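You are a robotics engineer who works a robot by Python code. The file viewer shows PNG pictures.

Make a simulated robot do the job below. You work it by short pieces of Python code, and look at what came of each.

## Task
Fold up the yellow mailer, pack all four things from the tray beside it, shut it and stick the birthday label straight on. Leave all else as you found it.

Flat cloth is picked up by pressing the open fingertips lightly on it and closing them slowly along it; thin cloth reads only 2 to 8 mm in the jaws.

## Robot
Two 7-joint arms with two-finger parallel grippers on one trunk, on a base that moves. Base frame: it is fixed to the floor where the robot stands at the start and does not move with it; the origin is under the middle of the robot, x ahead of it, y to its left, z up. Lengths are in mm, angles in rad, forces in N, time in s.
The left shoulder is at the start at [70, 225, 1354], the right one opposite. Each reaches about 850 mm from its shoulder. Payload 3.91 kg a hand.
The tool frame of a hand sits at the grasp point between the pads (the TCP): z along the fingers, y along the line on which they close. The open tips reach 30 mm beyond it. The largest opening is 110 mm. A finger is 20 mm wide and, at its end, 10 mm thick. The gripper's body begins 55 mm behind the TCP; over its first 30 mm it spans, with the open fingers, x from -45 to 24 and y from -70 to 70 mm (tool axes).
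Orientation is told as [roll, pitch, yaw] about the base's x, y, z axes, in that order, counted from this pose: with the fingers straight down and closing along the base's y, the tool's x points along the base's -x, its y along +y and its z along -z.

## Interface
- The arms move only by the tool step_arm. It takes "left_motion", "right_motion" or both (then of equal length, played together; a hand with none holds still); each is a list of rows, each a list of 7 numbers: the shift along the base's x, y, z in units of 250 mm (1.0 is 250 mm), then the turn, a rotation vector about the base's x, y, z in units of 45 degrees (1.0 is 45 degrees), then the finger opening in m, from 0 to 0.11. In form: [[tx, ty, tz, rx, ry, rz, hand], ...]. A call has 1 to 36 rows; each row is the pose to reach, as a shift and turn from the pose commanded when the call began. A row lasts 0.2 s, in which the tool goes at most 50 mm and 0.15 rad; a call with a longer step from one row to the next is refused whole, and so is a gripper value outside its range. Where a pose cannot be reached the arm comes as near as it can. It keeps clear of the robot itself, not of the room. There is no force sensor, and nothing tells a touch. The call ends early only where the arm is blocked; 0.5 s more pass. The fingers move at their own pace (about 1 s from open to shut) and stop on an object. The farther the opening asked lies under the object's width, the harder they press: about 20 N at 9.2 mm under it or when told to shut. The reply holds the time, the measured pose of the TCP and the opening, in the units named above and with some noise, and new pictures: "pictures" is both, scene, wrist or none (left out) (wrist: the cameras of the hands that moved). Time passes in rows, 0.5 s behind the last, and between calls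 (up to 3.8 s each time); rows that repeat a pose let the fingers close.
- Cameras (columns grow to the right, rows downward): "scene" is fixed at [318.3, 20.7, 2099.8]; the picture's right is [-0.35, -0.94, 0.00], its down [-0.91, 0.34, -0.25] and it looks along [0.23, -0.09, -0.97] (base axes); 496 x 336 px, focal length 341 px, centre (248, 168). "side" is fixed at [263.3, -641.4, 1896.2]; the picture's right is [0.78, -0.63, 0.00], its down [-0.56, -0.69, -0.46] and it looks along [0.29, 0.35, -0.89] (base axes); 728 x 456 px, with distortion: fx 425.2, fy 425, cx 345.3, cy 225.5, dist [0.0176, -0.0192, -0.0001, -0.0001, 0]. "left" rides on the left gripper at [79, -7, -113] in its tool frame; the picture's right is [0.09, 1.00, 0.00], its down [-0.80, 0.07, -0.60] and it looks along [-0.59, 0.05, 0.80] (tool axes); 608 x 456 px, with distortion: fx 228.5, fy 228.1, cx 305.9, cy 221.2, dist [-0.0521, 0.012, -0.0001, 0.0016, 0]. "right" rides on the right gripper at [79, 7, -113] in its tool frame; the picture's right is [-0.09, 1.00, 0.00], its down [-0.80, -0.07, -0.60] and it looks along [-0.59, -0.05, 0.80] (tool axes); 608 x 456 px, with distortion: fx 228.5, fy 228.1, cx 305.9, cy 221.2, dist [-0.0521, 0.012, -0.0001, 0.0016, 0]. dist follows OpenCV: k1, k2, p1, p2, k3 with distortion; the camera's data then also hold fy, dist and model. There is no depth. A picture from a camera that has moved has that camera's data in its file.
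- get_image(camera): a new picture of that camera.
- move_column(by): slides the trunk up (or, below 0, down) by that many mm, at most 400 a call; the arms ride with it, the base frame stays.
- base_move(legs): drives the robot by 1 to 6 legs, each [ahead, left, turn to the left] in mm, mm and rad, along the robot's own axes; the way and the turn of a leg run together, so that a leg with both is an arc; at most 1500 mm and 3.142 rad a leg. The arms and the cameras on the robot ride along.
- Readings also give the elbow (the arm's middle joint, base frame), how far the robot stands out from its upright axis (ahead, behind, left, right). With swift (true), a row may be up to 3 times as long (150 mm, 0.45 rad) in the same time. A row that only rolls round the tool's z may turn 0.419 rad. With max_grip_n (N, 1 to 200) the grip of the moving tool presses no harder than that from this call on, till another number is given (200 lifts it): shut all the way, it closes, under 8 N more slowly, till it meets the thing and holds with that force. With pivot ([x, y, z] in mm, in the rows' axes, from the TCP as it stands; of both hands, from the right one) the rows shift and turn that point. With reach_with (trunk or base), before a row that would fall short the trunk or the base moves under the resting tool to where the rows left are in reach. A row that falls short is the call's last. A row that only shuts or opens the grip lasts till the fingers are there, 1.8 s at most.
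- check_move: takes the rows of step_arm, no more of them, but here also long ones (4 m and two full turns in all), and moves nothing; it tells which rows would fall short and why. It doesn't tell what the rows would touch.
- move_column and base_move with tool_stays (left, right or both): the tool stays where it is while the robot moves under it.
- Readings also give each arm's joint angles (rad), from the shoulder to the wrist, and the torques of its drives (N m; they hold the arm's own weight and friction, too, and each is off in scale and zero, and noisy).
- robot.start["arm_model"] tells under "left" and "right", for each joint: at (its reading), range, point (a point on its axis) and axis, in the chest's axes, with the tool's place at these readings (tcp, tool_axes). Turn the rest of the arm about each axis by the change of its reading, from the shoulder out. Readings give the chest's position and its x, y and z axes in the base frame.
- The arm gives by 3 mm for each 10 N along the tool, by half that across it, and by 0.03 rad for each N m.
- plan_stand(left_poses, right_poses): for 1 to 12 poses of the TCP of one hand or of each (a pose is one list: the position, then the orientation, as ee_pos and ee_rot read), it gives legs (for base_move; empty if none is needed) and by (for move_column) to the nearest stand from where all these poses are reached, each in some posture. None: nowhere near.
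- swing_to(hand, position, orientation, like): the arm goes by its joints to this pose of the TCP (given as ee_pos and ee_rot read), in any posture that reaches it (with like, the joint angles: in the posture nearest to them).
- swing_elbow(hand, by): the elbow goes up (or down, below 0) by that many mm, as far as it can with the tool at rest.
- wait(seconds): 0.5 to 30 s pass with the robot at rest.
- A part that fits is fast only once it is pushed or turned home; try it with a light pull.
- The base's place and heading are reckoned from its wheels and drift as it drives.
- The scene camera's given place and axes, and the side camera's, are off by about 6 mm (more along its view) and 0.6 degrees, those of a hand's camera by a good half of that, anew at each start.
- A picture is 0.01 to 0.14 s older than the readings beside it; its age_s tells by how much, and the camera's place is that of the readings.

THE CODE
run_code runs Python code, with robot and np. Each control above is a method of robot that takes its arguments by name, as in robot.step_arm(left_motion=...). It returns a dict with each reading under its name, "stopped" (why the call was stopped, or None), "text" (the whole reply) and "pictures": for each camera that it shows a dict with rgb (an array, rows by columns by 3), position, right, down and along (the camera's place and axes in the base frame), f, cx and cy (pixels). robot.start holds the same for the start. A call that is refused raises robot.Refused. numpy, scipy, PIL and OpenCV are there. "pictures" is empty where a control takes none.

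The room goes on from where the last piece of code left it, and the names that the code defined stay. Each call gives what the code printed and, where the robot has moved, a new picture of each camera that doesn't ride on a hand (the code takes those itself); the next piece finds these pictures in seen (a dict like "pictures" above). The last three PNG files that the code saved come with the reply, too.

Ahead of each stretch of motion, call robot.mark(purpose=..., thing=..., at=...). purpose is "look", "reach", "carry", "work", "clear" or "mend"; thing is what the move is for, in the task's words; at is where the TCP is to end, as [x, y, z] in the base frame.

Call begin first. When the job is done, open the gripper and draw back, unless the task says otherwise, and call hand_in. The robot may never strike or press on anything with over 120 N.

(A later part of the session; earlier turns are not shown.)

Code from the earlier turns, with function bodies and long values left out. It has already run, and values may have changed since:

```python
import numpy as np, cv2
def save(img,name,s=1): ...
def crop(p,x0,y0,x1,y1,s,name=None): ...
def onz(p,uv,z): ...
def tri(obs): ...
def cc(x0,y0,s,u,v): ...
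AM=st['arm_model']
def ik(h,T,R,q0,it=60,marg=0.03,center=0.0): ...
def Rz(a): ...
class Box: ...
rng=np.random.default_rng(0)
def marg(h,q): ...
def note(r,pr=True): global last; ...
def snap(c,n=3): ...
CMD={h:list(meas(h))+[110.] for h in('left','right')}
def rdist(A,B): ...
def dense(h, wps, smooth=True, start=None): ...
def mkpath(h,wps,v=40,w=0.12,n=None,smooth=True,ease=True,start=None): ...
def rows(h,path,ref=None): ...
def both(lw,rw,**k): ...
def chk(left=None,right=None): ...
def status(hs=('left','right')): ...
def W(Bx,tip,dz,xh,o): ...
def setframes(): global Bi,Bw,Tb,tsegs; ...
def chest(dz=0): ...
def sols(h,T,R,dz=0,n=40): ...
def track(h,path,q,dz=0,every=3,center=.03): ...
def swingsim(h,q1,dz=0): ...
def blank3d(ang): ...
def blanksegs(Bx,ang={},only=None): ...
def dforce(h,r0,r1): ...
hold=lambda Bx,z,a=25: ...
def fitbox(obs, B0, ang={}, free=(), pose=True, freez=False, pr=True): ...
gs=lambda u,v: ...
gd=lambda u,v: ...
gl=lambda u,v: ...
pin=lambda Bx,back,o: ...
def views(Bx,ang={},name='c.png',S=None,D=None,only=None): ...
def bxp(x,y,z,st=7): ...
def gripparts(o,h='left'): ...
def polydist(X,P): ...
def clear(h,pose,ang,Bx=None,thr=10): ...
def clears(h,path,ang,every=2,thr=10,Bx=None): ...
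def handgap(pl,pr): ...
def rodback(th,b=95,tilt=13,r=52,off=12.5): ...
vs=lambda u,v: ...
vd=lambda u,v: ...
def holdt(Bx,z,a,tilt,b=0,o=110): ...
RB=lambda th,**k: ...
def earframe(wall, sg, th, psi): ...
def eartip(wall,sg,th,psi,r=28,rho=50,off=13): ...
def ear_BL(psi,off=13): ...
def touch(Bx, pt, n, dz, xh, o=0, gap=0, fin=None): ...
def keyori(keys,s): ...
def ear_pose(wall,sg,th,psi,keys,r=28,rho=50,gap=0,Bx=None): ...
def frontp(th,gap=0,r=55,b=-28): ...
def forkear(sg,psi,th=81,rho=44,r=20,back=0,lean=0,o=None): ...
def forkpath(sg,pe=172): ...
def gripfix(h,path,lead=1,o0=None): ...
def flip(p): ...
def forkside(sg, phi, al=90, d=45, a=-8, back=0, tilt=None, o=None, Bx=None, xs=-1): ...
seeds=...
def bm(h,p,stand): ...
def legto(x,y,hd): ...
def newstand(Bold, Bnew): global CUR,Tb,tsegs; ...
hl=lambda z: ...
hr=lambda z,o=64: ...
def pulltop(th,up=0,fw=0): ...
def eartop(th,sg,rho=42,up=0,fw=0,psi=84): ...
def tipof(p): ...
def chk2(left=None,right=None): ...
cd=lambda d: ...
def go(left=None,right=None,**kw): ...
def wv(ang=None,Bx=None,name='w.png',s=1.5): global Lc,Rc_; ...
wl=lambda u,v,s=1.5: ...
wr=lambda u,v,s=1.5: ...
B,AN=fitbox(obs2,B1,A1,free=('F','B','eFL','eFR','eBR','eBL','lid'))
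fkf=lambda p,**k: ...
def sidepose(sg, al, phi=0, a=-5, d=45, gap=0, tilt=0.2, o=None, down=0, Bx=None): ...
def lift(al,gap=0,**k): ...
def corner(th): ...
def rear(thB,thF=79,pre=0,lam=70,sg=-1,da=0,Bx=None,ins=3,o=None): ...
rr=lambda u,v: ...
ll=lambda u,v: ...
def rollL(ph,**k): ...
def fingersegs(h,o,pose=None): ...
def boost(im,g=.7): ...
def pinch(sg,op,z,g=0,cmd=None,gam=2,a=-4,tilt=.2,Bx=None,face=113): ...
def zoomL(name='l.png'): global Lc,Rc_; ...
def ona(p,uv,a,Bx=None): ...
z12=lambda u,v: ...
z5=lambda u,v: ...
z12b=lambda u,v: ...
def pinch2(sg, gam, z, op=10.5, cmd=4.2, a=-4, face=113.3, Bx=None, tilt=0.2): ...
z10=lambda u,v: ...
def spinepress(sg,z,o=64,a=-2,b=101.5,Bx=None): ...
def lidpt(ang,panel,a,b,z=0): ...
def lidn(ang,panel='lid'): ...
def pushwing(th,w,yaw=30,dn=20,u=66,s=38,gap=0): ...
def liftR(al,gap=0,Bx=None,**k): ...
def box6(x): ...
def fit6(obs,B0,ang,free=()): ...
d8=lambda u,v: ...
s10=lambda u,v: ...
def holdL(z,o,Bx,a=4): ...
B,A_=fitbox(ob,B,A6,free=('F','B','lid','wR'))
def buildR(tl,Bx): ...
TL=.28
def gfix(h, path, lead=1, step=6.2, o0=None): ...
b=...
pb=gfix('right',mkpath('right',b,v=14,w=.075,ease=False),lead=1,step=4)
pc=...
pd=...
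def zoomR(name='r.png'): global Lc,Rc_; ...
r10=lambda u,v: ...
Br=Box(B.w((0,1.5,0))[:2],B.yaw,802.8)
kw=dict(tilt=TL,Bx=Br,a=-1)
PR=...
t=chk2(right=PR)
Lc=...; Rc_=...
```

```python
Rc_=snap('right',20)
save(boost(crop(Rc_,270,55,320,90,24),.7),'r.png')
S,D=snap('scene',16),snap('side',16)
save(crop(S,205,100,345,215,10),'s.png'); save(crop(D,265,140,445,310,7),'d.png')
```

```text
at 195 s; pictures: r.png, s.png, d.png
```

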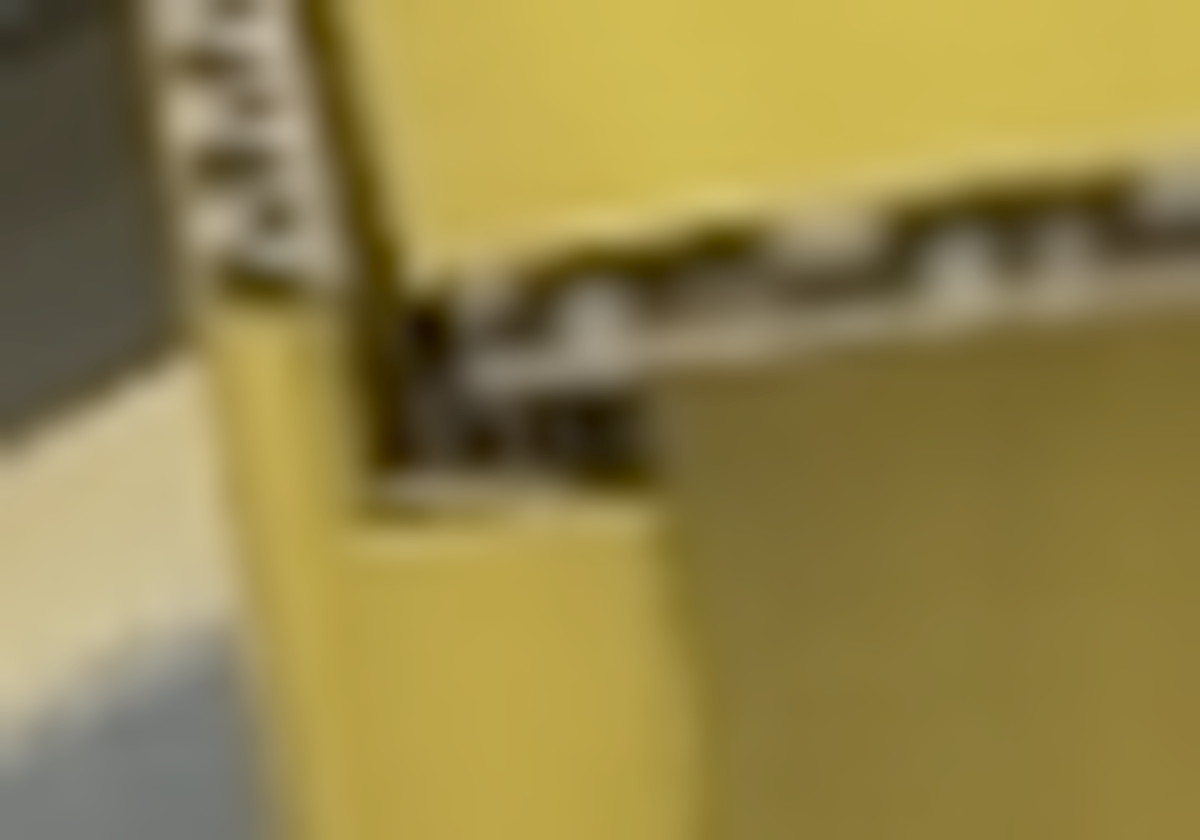

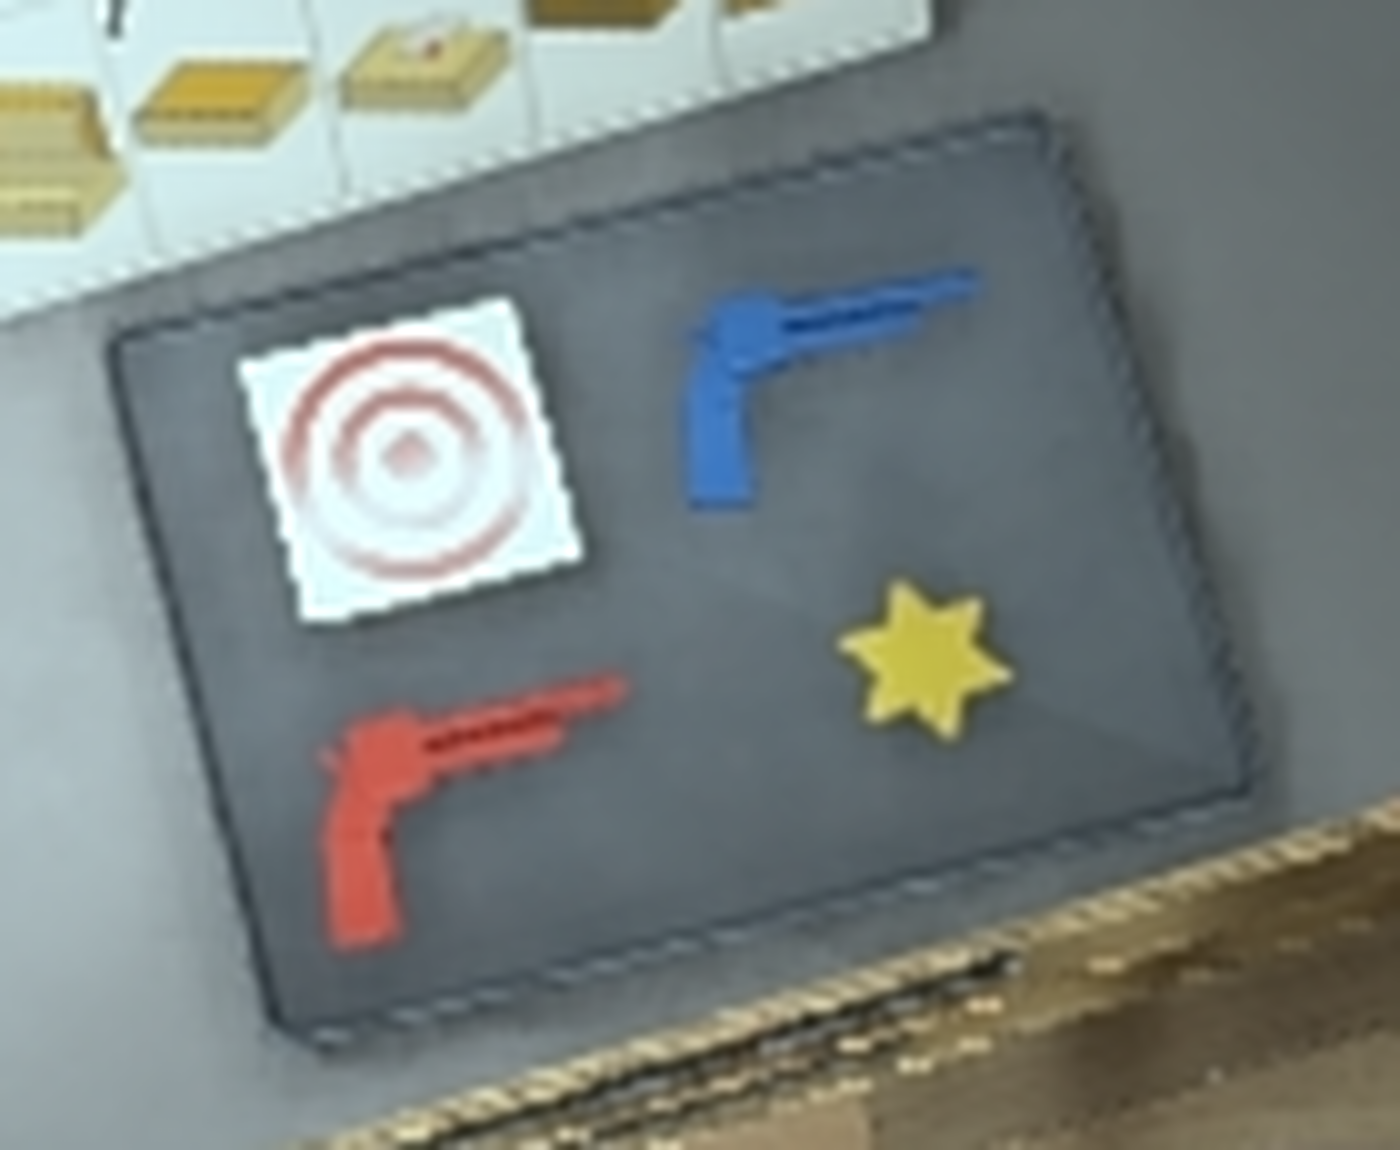

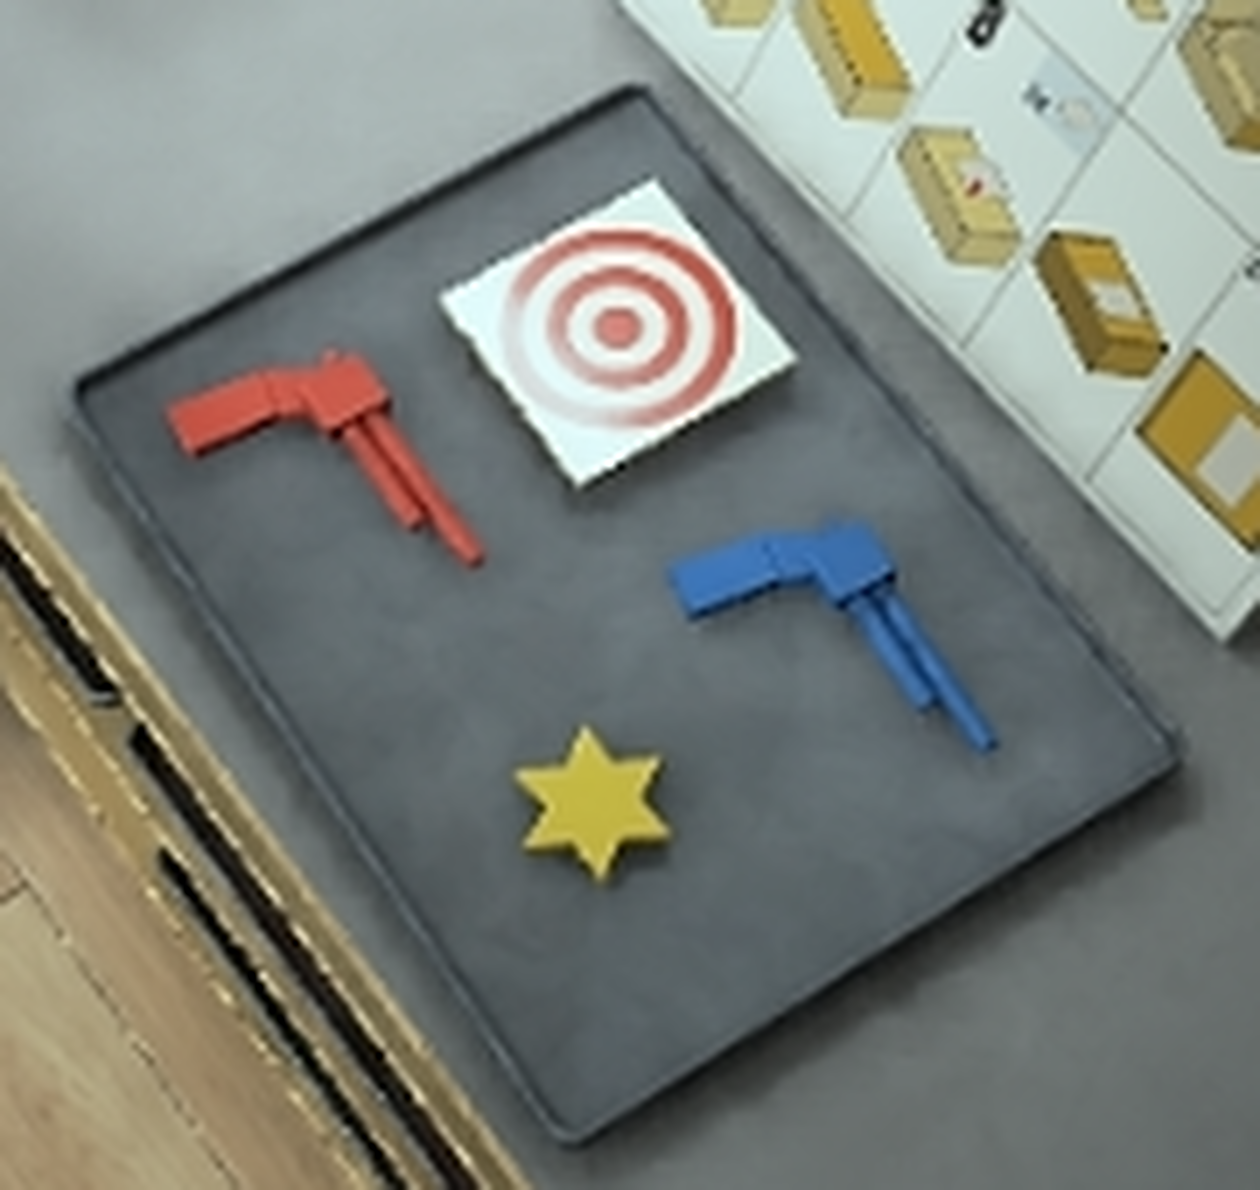

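```python
ts=lambda u,v:cc(205,100,10,u,v); td=lambda u,v:cc(265,140,7,u,v)
PTS={'tFL':((238,360),(655,180)),'tFR':((508,296),(798,356)),'tNR':((585,555),(578,487)),'tNL':((305,627),(440,300)),'tC':((407,458),(617,327)),
'rG1':((333,948),(166,405)),'rG2':((402,940),(190,450)),'rM':((628,686),(480,562)),'bG1':((692,512),(668,570)),'bG2':((755,505),(692,612)),'bM':((982,283),(992,745)),
's0':((836,643),(585,724)),'s1':((900,577),(664,756)),'s2':((982,597),(672,832)),'s3':((1015,675),(600,882)),'s4':((950,742),(522,850)),'s5':((866,722),(512,770)),
'trFL':((115,340),(640,88)),'trFR':((1040,118),(1180,750)),'trNR':((1252,788),(572,1143)),'trNL':((285,1035),(72,400))}
IT={}
for k,(a,b) in PTS.items():
    X,r=tri([(S,ts(*a)),(D,td(*b))]); IT[k]=X; print(k,X.round(1),r)
print([np.linalg.norm(IT[a]-IT[b]).round(1) for a,b in(('tFL','tFR'),('tFR','tNR'),('tNR','tNL'),('tNL','tFL'))])
Rc_=snap('right',10); save(crop(Rc_,0,228,304,456,5),'r.png')
```

```text
tFL [762.5 -77.7 816.9] [array([0. , 0.3]), array([ 0.3, -0.2])]
tFR [ 748.8 -187.6  821.2] [array([0. , 0.2]), array([ 0.2, -0.2])]
tNR [ 637.4 -177.2  820.5] [array([0.1, 0.3]), array([ 0.4, -0.2])]
tNL [651.4 -64.9 813.8] [array([0. , 0.1]), array([ 0.1, -0.1])]
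tC [ 700.3 -126.2  818.2] [array([0. , 0.2]), array([ 0.3, -0.2])]
rG1 [529.3 -31.1 811.4] [array([-0. , -0.1]), array([-0.1,  0.1])]
rG2 [523.  -56.9 814.1] [array([-0. , -0.2]), array([-0.2,  0.2])]
rM [ 585.4 -175.1  811.9] [array([-0., -0.]), array([-0.,  0.])]
bG1 [ 643.8 -225.7  808.1] [array([-0. , -0.1]), array([-0.1,  0.1])]
bG2 [ 636.4 -249.1  814.2] [array([-0. , -0.2]), array([-0.2,  0.1])]
bM [ 690.7 -370.   813.4] [array([-0. , -0.1]), array([-0.1,  0.1])]
s0 [ 573.1 -258.5  809.3] [array([0., 0.]), array([ 0., -0.])]
s1 [ 587.5 -291.1  814.4] [array([0. , 0.1]), array([ 0.2, -0.1])]
s2 [ 568.7 -318.2  814.7] [array([0. , 0.1]), array([ 0.1, -0.1])]
s3 [ 533.8 -317.2  816.8] [array([0.1, 0.3]), array([ 0.4, -0.2])]
s4 [ 519.9 -284.9  809.2] [array([0. , 0.1]), array([ 0.2, -0.1])]
s5 [ 538.1 -256.6  811.9] [array([0.1, 0.2]), array([ 0.3, -0.2])]
trFL [788.8 -34.9 816. ] [array([0. , 0.1]), array([ 0.1, -0.1])]
trFR [ 746.9 -419.4  815. ] [array([0. , 0.1]), array([ 0.1, -0.1])]
trNR [ 461.1 -388.6  807.1] [array([0.1, 0.3]), array([ 0.3, -0.2])]
trNL [502.7  -2.1 808.6] [array([0.1, 0.5]), array([ 0.5, -0.3])]
[np.float64(110.8), np.float64(111.8), np.float64(113.3), np.float64(111.8)]
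at 195 s; pictures: r.png
```

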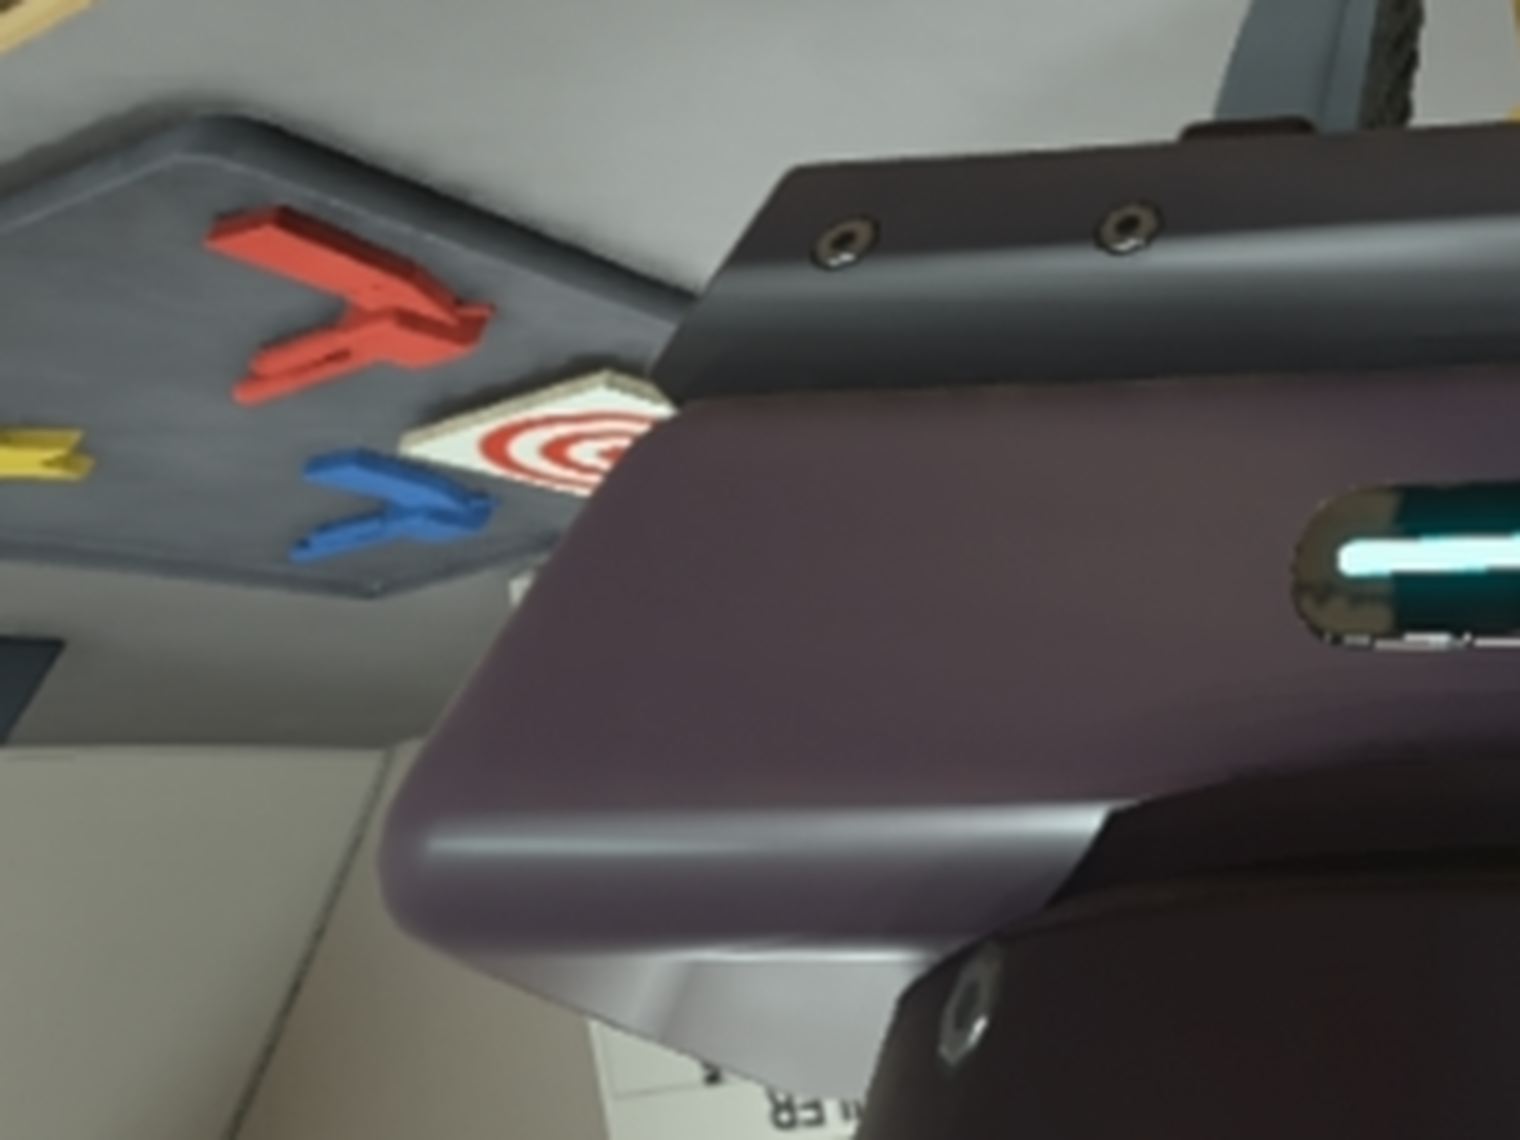

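```python
save(np.hstack([crop(S,345,80,415,145,12),crop(D,430,295,530,387,8.478)[:780]]),'s.png')
save(crop(S,290,190,496,336,6),'d.png')
for uv in((328,216),(335,307),(311,226),(318,292)): print(uv,[onz(S,np.array(uv,float),z).round() for z in(0,450)])
```

```text
(328, 216) [array([ 339., -536.,    0.]), array([ 335., -417.,  450.])]
(335, 307) [array([-155., -360.,    0.]), array([ -54., -279.,  450.])]
(311, 226) [array([ 321., -413.,    0.]), array([ 320., -321.,  450.])]
(318, 292) [array([ -45., -300.,    0.]), array([  33., -232.,  450.])]
at 195 s; pictures: s.png, d.png
```

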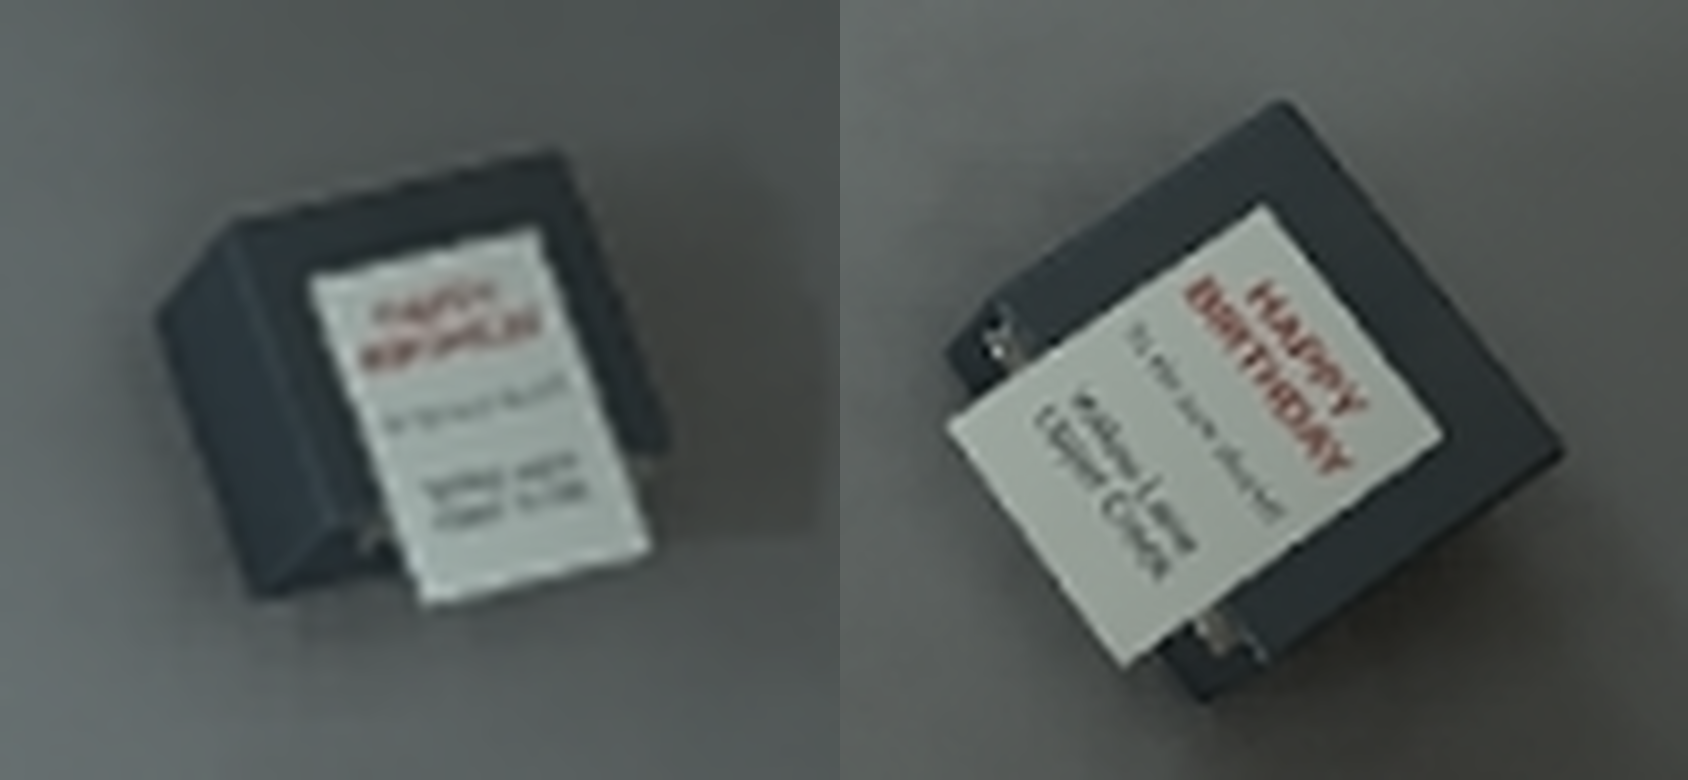

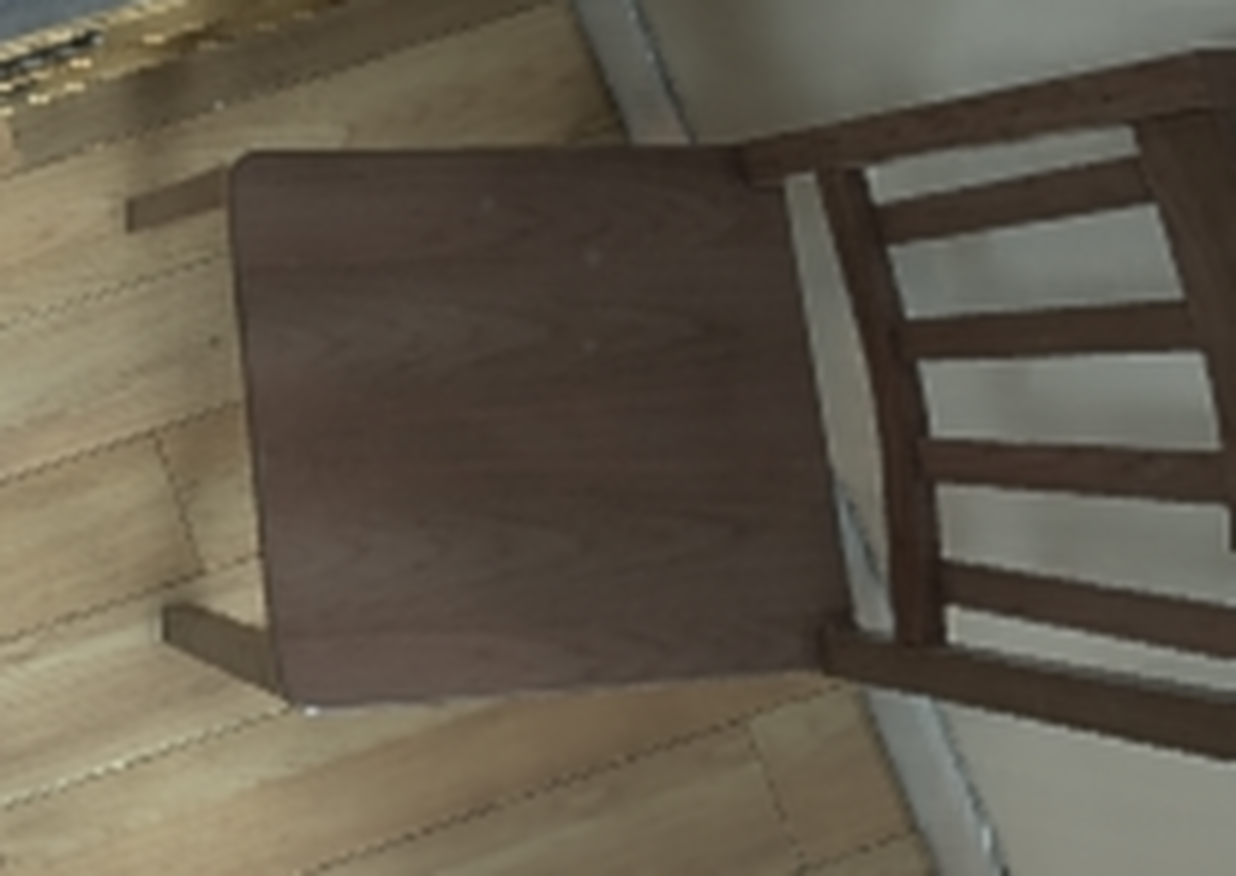

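```python
ls=lambda u,v:cc(345,80,12,u,v); ld=lambda u,v:cc(430,295,8.478,u-840,v)
LP={'lFL':((310,277),(1263,204)),'lFR':((540,228),(1444,435)),'lNR':((655,552),(1124,668)),'lNL':((422,607),(945,427)),'dFL':((236,222),(1283,98)),'dFR':((562,148),(1566,452)),'dNR':((672,440),(1268,662)),'dNL':((335,525),(990,296))}
for k,(a,b) in LP.items():
    X,r=tri([(S,ls(*a)),(D,ld(*b))]); IT[k]=X; print(k,X.round(1),r)
print([np.linalg.norm(IT[a]-IT[b]).round(1) for a,b in(('lFL','lFR'),('lFR','lNR'),('lNR','lNL'),('lNL','lFL'))])
Wd=Box((0,0),0,0)
def keyposes(Bq):
    K={}
    Tg=Box((700,-126),np.radians(-6.6),804)
    K['R target']=('right',W(Tg,(0,0,3),(.15,0,-1),(-1,0,0),110)); K['R target up']=('right',W(Tg,(0,0,110),(.15,0,-1),(-1,0,0),110))
    K['R box']=('right',W(Bq,(0,25,3),(.15,0,-1),(-1,0,0),110)); K['R box up']=('right',W(Bq,(0,25,110),(.15,0,-1),(-1,0,0),110))
    K['R star']=('right',W(Wd,(553,-288,806),(.15,0,-1),(-1,0,0),110)); K['R red']=('right',W(Wd,(560,-50,806),(.15,0,-1),(-1,.25,0),110))
    K['L hold']=('left',holdL(40,0,Bq))
    for h,sg in(('left',1),('right',-1)):
        K[h+' wing0']=(h,W(Bq,(88,sg*147,180),(-.08,-sg*.45,-1),(0,sg,0),10))
        K[h+' wing90']=(h,W(Bq,(25,sg*103,178),(.5,0,-1),(-1,0,0),10))
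        K[h+' wing shut']=(h,W(Bq,(-30,sg*103,105),(1,0,-.3),(0,0,-1),10))
    K['R label']=('right',W(Wd,(575,-665,882),(1,-.12,-.1),(0,-1,0),20)); K['R label on']=('right',W(Bq,(-50,-18,85),(1,0,-.3),(0,-1,0),20))
    return K
Bq=Box((630,178),np.radians(-3.2),802.8); K=keyposes(Bq)
for st in((140,100,-.055,1302),(140,100,-.055,1200),(140,40,-.055,1250)):
    print(st,{k:round(bm(h,p,st),2) for k,(h,p) in K.items()})
```

```text
lFL [ 673.2 -639.2  876.5] [array([0. , 0.5]), array([ 0.7, -0.4])]
lFR [ 661.2 -714.3  882.1] [array([0. , 0.4]), array([ 0.6, -0.4])]
lNR [ 549.  -701.3  877.9] [array([0. , 0.2]), array([ 0.2, -0.2])]
lNL [ 559.3 -626.   871.8] [array([0. , 0.3]), array([ 0.4, -0.2])]
dFL [ 697.7 -621.8  882.6] [array([0. , 0.4]), array([ 0.6, -0.4])]
dFR [ 687.  -739.1  873.5] [array([0. , 0.4]), array([ 0.6, -0.3])]
dNR [ 581.3 -724.9  876. ] [array([0. , 0.3]), array([ 0.5, -0.3])]
dNL [ 592.9 -608.5  878.6] [array([0. , 0.3]), array([ 0.4, -0.3])]
[np.float64(76.2), np.float64(113.0), np.float64(76.3), np.float64(114.7)]
(140, 100, -0.055, 1302) {'R target': np.float64(0.23), 'R target up': np.float64(0.12), 'R box': -1, 'R box up': -1, 'R star': np.float64(0.36), 'R red': np.float64(0.15), 'L hold': np.float64(0.21), 'left wing0': np.float64(0.19), 'left wing90': np.float64(0.17), 'left wing shut': np.float64(0.49), 'right wing0': np.float64(0.3), 'right wing90': np.float64(0.29), 'right wing shut': np.float64(0.47), 'R label': -1, 'R label on': -1}
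(140, 100, -0.055, 1200) {'R target': np.float64(0.12), 'R target up': np.float64(0.07), 'R box': -1, 'R box up': -1, 'R star': np.float64(0.22), 'R red': np.float64(0.17), 'L hold': np.float64(0.12), 'left wing0': np.float64(0.11), 'left wing90': np.float64(0.07), 'left wing shut': np.float64(0.18), 'right wing0': np.float64(0.28), 'right wing90': -1, 'right wing shut': np.float64(0.23), 'R label': np.float64(0.66), 'R label on': -1}
(140, 40, -0.055, 1250) {'R target': np.float64(0.12), 'R target up': np.float64(0.09), 'R box': -1, 'R box up': -1, 'R star': np.float64(0.28), 'R red': np.float64(0.07), 'L hold': np.float64(0.19), 'left wing0': np.float64(0.1), 'left wing90': np.float64(0.14), 'left wing shut': np.float64(0.33), 'right wing0': np.float64(0.3), 'right wing90': -1, 'right wing shut': -1, 'R label': np.float64(0.59), 'R label on': -1}
at 195 s; pictures: none, as the robot has not moved
```

```python
def best(h,p,stand,n=10,q1min=-.05):
    x,y,hd,z=stand; Rc=Rz(hd); Tc=Rc.T@(p[0]-np.array([x+4,y,z])); Rr=Rc.T@p[1]; rg=np.array(AM[h]['range']); bq,bmg=None,-1
    for i in range(n):
        s_=seeds[i] if i<len(seeds) else rng.uniform(rg[:,0],rg[:,1])*.7
        q,e1,e2=ik(h,Tc,Rr,s_,it=40,center=.3)
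        if e1<1 and e2<.01 and q[1]>q1min and marg(h,q)>bmg: bq,bmg=q,marg(h,q)
    return bmg,bq
print(len(seeds))
for st,Bq in(((150,190,-.055,1302),Box((620,170),np.radians(-3),802.8)),((150,130,-.055,1302),Box((600,165),np.radians(8),802.8))):
    K=keyposes(Bq); print(st)
    for k,(h,p) in K.items():
        m,q=best(h,p,st); print('  ',k,round(m,2),None if q is None else q.round(2))
```

```text
5
(150, 190, -0.055, 1302)
   R target 0.5 [ 0.3  0.1  0.2  1.3 -0.6 -1.5  0.5]
   R target up 0.24 [ 0.3  0.   0.2  1.6 -0.1 -1.8 -0. ]
   R box 0.15 [ 0.9  0.1 -1.4  1.2 -1.3 -0.8  2.5]
   R box up 0.18 [ 0.3 -0.  -0.8  1.6  0.5 -1.8  0.3]
   R star 0.51 [ 0.6  1.3 -1.   1.5 -0.9 -0.2  1.6]
   R red 0.41 [-0.2  0.  -0.1  1.9  0.6 -1.5 -0.3]
   L hold 0.39 [ 0.   0.  -0.3  1.8 -0.1 -1.6  0.4]
   left wing0 0.27 [ 1.6  0.7 -1.8  1.3 -1.2  0.4  0.7]
   left wing90 0.3 [ 0.1  0.1 -0.4  2.1 -0.1 -1.7  0.5]
   left wing shut 0.54 [-0.3  0.4 -0.9  2.   0.9 -0.2  0.1]
   right wing0 0.28 [ 1.6  0.7 -1.8  1.3 -1.2  0.4  0.7]
   right wing90 0.3 [ 0.1  0.1 -0.4  2.1 -0.1 -1.7  0.6]
   right wing shut 0.55 [-0.3  0.4 -0.9  2.   0.9 -0.2  0.1]
   R label -1 None
   R label on 0.52 [-0.4  0.1 -0.9  1.8  0.9 -0.1 -1.6]
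(150, 130, -0.055, 1302)
   R target 0.51 [ 0.3  0.1  0.   1.3 -0.8 -1.4  0.8]
   R target up 0.23 [ 0.3  0.   0.   1.6 -0.  -1.8  0.1]
   R box 0.14 [ 0.6 -0.1 -1.   1.2 -1.3 -1.2  2. ]
   R box up 0.11 [ 1.4  0.  -1.7  1.4 -1.4 -0.3  2.8]
   R star 0.48 [ 0.6  1.2 -1.   1.6 -1.  -0.3  1.7]
   R red 0.47 [-0.2  0.1 -0.2  1.9  0.1 -1.5  0.3]
   L hold 0.38 [-0.1  0.1 -0.3  1.9  0.  -1.6  0.5]
   left wing0 0.24 [ 1.5  1.  -1.6  1.6 -1.2  0.3  0.8]
   left wing90 0.25 [ 0.   0.4 -0.5  2.3  0.2 -1.7  0.6]
   left wing shut 0.48 [-0.6  0.3 -0.8  2.   1.  -0.1  0. ]
   right wing0 0.38 [ 1.7  0.4 -1.9  1.2 -1.1  0.6  0.7]
   right wing90 0.33 [ 0.2  0.1 -0.6  2.   0.1 -1.7  0.3]
   right wing shut 0.56 [-0.1  0.5 -1.1  1.9  0.9 -0.3  0.2]
   R label -1 None
   R label on 0.57 [-0.4  0.2 -0.9  1.8  0.8 -0.1 -1.6]
at 195 s; pictures: none, as the robot has not moved
```

```python
pp_=lambda z,g,o:W(B,(0,-105.5,z),(.2,np.tan(np.radians(g)),-1),(-1,-.12,0),o)
PR=[pp_(86,4,0),pp_(84,1,0),pp_(80,-1,0),pp_(75,-2,0),pp_(71,-2,0),pp_(71,-2,0),pp_(78,0,0),pp_(92,3,20),pp_(108,6,45)]
t=chk2(right=PR); print(t)
if t.startswith('every'):
    robot.mark(purpose='work',thing="yellow mailer: press the right wall's top down",at=[float(x) for x in PR[4][0]])
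    r0=last; go(right=PR[:6]); print(dforce('right',r0,last))
    Rc_=snap('right',8); save(boost(crop(Rc_,230,0,400,260,4),.7),'r.png')
```

```text
every row is in reach
Traceback (most recent call last):
  File "code115", line 6, in <module>
    r0=last; go(right=PR[:6]); print(dforce('right',r0,last))
             ~~^^^^^^^^^^^^^^
  File "code72", line 6, in go
    r=robot.step_arm(**{h+'_motion':rows(h,P[h][i:i+36]) for h in P},pictures='none',**kw); note(r,False)
Refused: row 1 steps farther than a row can; nothing moved
at 195 s; pictures: scene, side
```

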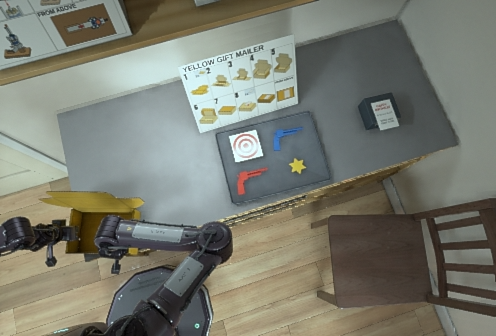

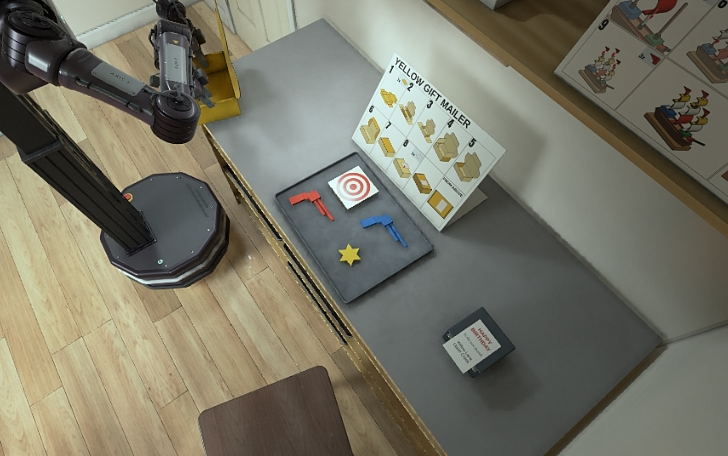

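```python
PR=[W(B,(0,-106,86),(.24,.09,-1),(-1,-.06,0),0)]+[pp_(85,2,0),pp_(81,-1,0),pp_(75.5,-2,0),pp_(71,-2,0),pp_(71,-2,0),pp_(71,-2,0),pp_(78,0,0),pp_(92,3,20),pp_(108,6,45)]
t=chk2(right=PR); print(t)
if t.startswith('every'):
    robot.mark(purpose='work',thing="yellow mailer: press the right wall's top down",at=[float(x) for x in PR[4][0]])
    go(right=PR)
    Rc_=snap('right',8); Lc=snap('left',8); save(np.hstack([boost(crop(Rc_,230,0,400,260,4),.7),boost(crop(Lc,0,110,100,240,8),.6)]),'r.png')
```

```text
right hand would fall short: row 4 (row 4: joint 5, 7 at its end (1 is at the shoulder); short by 4.0 mm and 0.035 rad; another posture of the arm reaches the last pose; with reach_with the robot looks for a place from which the rows are in reach)
at 195 s; pictures: scene, side
```

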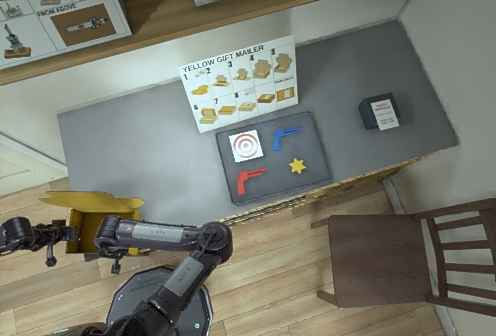

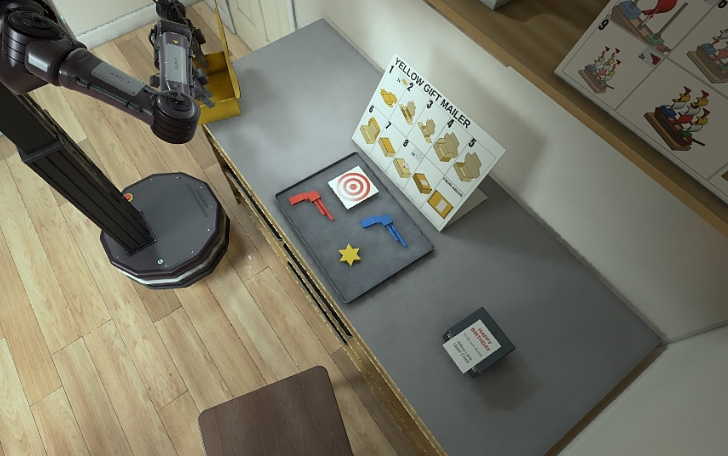

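```python
pp_=lambda z,g,o,y=-.3:W(B,(0,-102,z),(.22,np.tan(np.radians(g)),-1),(-1,y,0),o)
PR=[pp_(86,5,0,-.12),pp_(85,3,0,-.23),pp_(81,1,0),pp_(75.5,0,0),pp_(71,0,0),pp_(71,0,0),pp_(78,1,0),pp_(92,4,20),pp_(108,7,45)]
t=chk2(right=PR); print(t)
if t.startswith('every'):
    robot.mark(purpose='work',thing="yellow mailer: press the right wall's top down",at=[float(x) for x in PR[4][0]])
    go(right=PR)
    Rc_=snap('right',8); Lc=snap('left',8); save(np.hstack([boost(crop(Rc_,230,0,400,260,4),.7),boost(crop(Lc,0,110,100,240,8),.6)]),'r.png')
```

```text
every row is in reach
t 197.2 chest z 1302.4
right tip(B) [   4.5 -105.1  107.7] err [ 4.5 -3.1 -0.3] rot err 0.003 open 45.2 q [1.323, 0.862, -1.707, 2.196, -1.267, -0.538, 2.822] tau [11.96, 0.56, 6.4, 3.85, 0.22, -0.33, 0.12] elbow [ -21.6 -422.5  445.1]
at 197 s; pictures: scene, side, r.png
```

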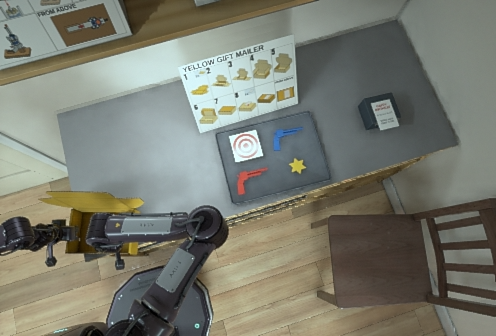

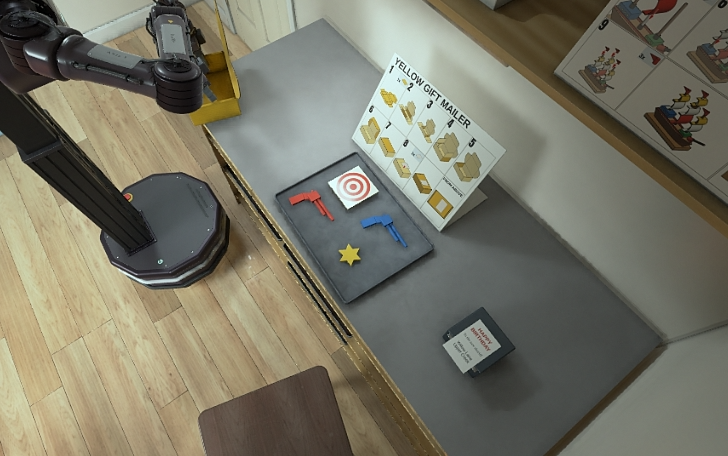

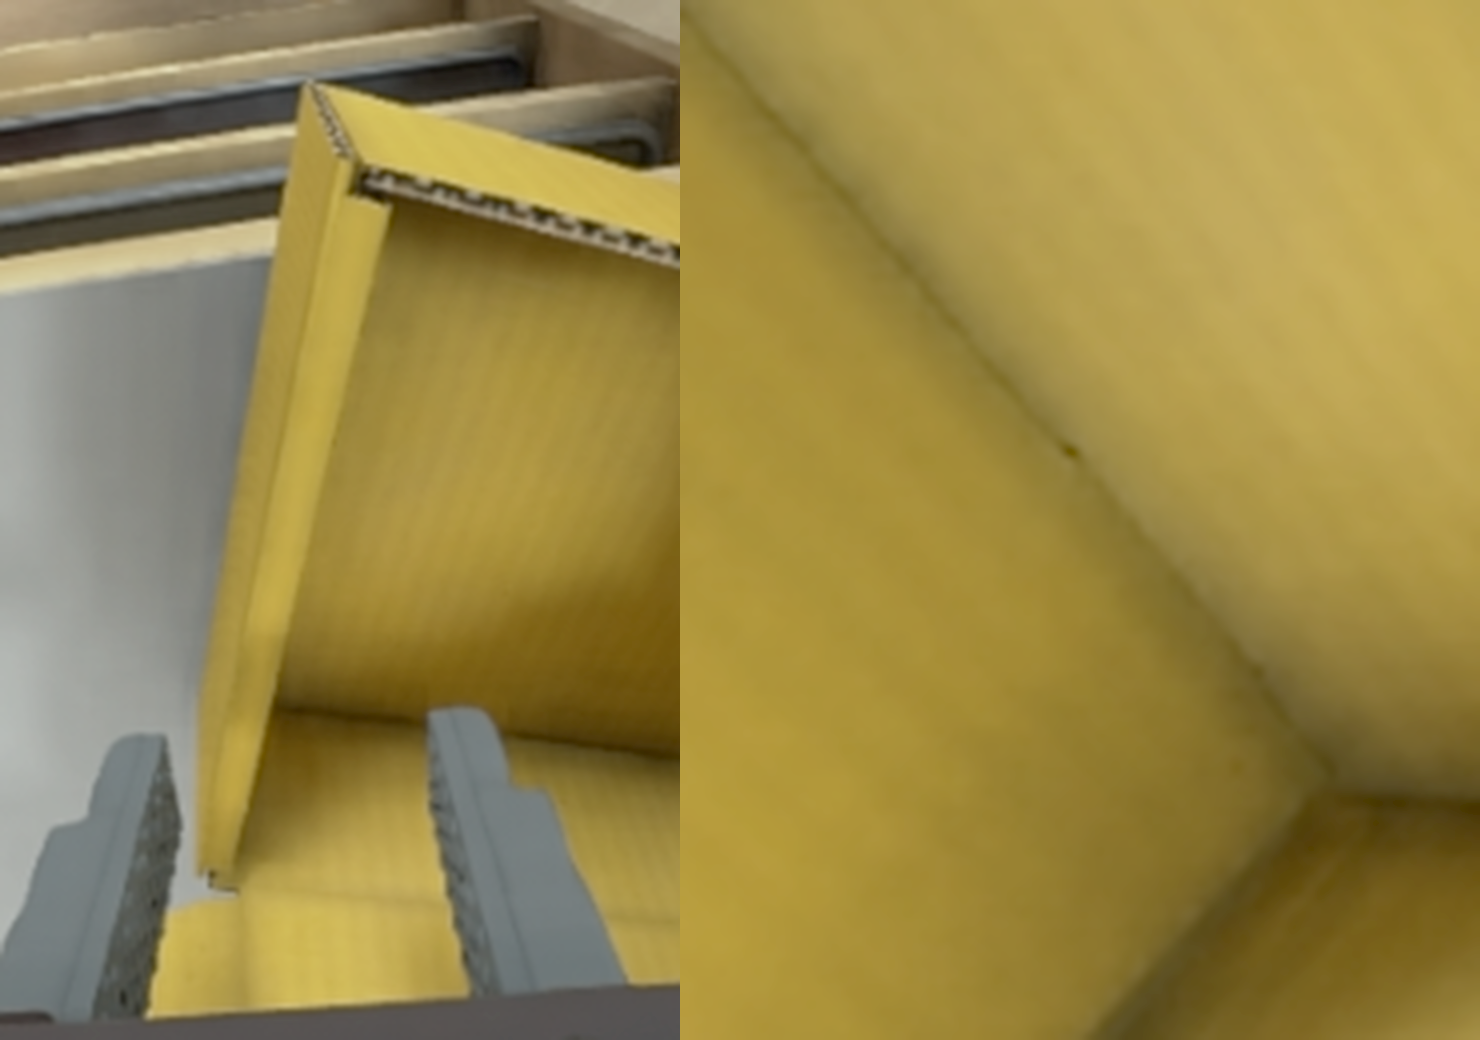

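```python
STN=(150,190,-.055); x0,y0,h0=last['robot x, y, heading']
Bt=Box((610,172),0,802.8)
rel=Rz(-STN[2])@(Bt.c-[STN[0],STN[1],0]); cpre=Rz(h0)@rel+[x0,y0,0]
Bpre=Box(cpre[:2],Bt.yaw-STN[2]+h0,802.8+16)
Tl,Rl,_=CMD['left']; GL=(B.l(Tl),B.R.T@Rl)   # left hand in the box's frame
carry=lambda Bx,o=0:(Bx.w(GL[0]),Bx.R@GL[1],o)
pl=mkpath('left',[(Tl+[0,0,9],Rl,0),carry(Bpre)],v=16,w=.08)
for k in (0,.5,1):
    Bk=Box(B.c[:2]+(Bpre.c-B.c)[:2]*k,B.yaw+(Bpre.yaw-B.yaw)*k,802.8+16); print(clear('right',CMD['right'],AN,Bk,thr=25))
leg=legto(*STN); print(leg,len(pl))
t=chk2(left=pl); print(t)
if t.startswith('every'):
    robot.mark(purpose='carry',thing='yellow mailer, to beside the tray',at=[float(x) for x in carry(Bt)[0]])
    go(left=pl); S,D=views(Bpre,AN)
```

```text
{'fin-:oR': 21, 'fin-:sR': 21, 'fin-:iR': 25}
{'fin+:eFR': 22, 'fin+:oR': 19, 'fin+:sR': 18, 'fin+:iR': 18}
{'fin+:F': 23, 'fin+:eFR': 25, 'fin+:oR': 22, 'fin+:sR': 23, 'fin+:iR': 23}
[10.718054532479297, -352.00259570311584, 0.027000000000000003] 6
every row is in reach
t 199.3 chest z 1303.5
left tip(B) [  6.1 164.8  52.8] err [ 0.9  2.2 -3.1] rot err 0.008 open 9.1 q [1.459, 0.545, -1.963, 1.758, -1.086, -0.342, 2.796] tau [22.03, -0.46, 7.5, 0.79, 0.14, -0.34, 0.03] elbow [-184.   370.1  465. ]
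at 199 s; pictures: scene, side, c.png
```

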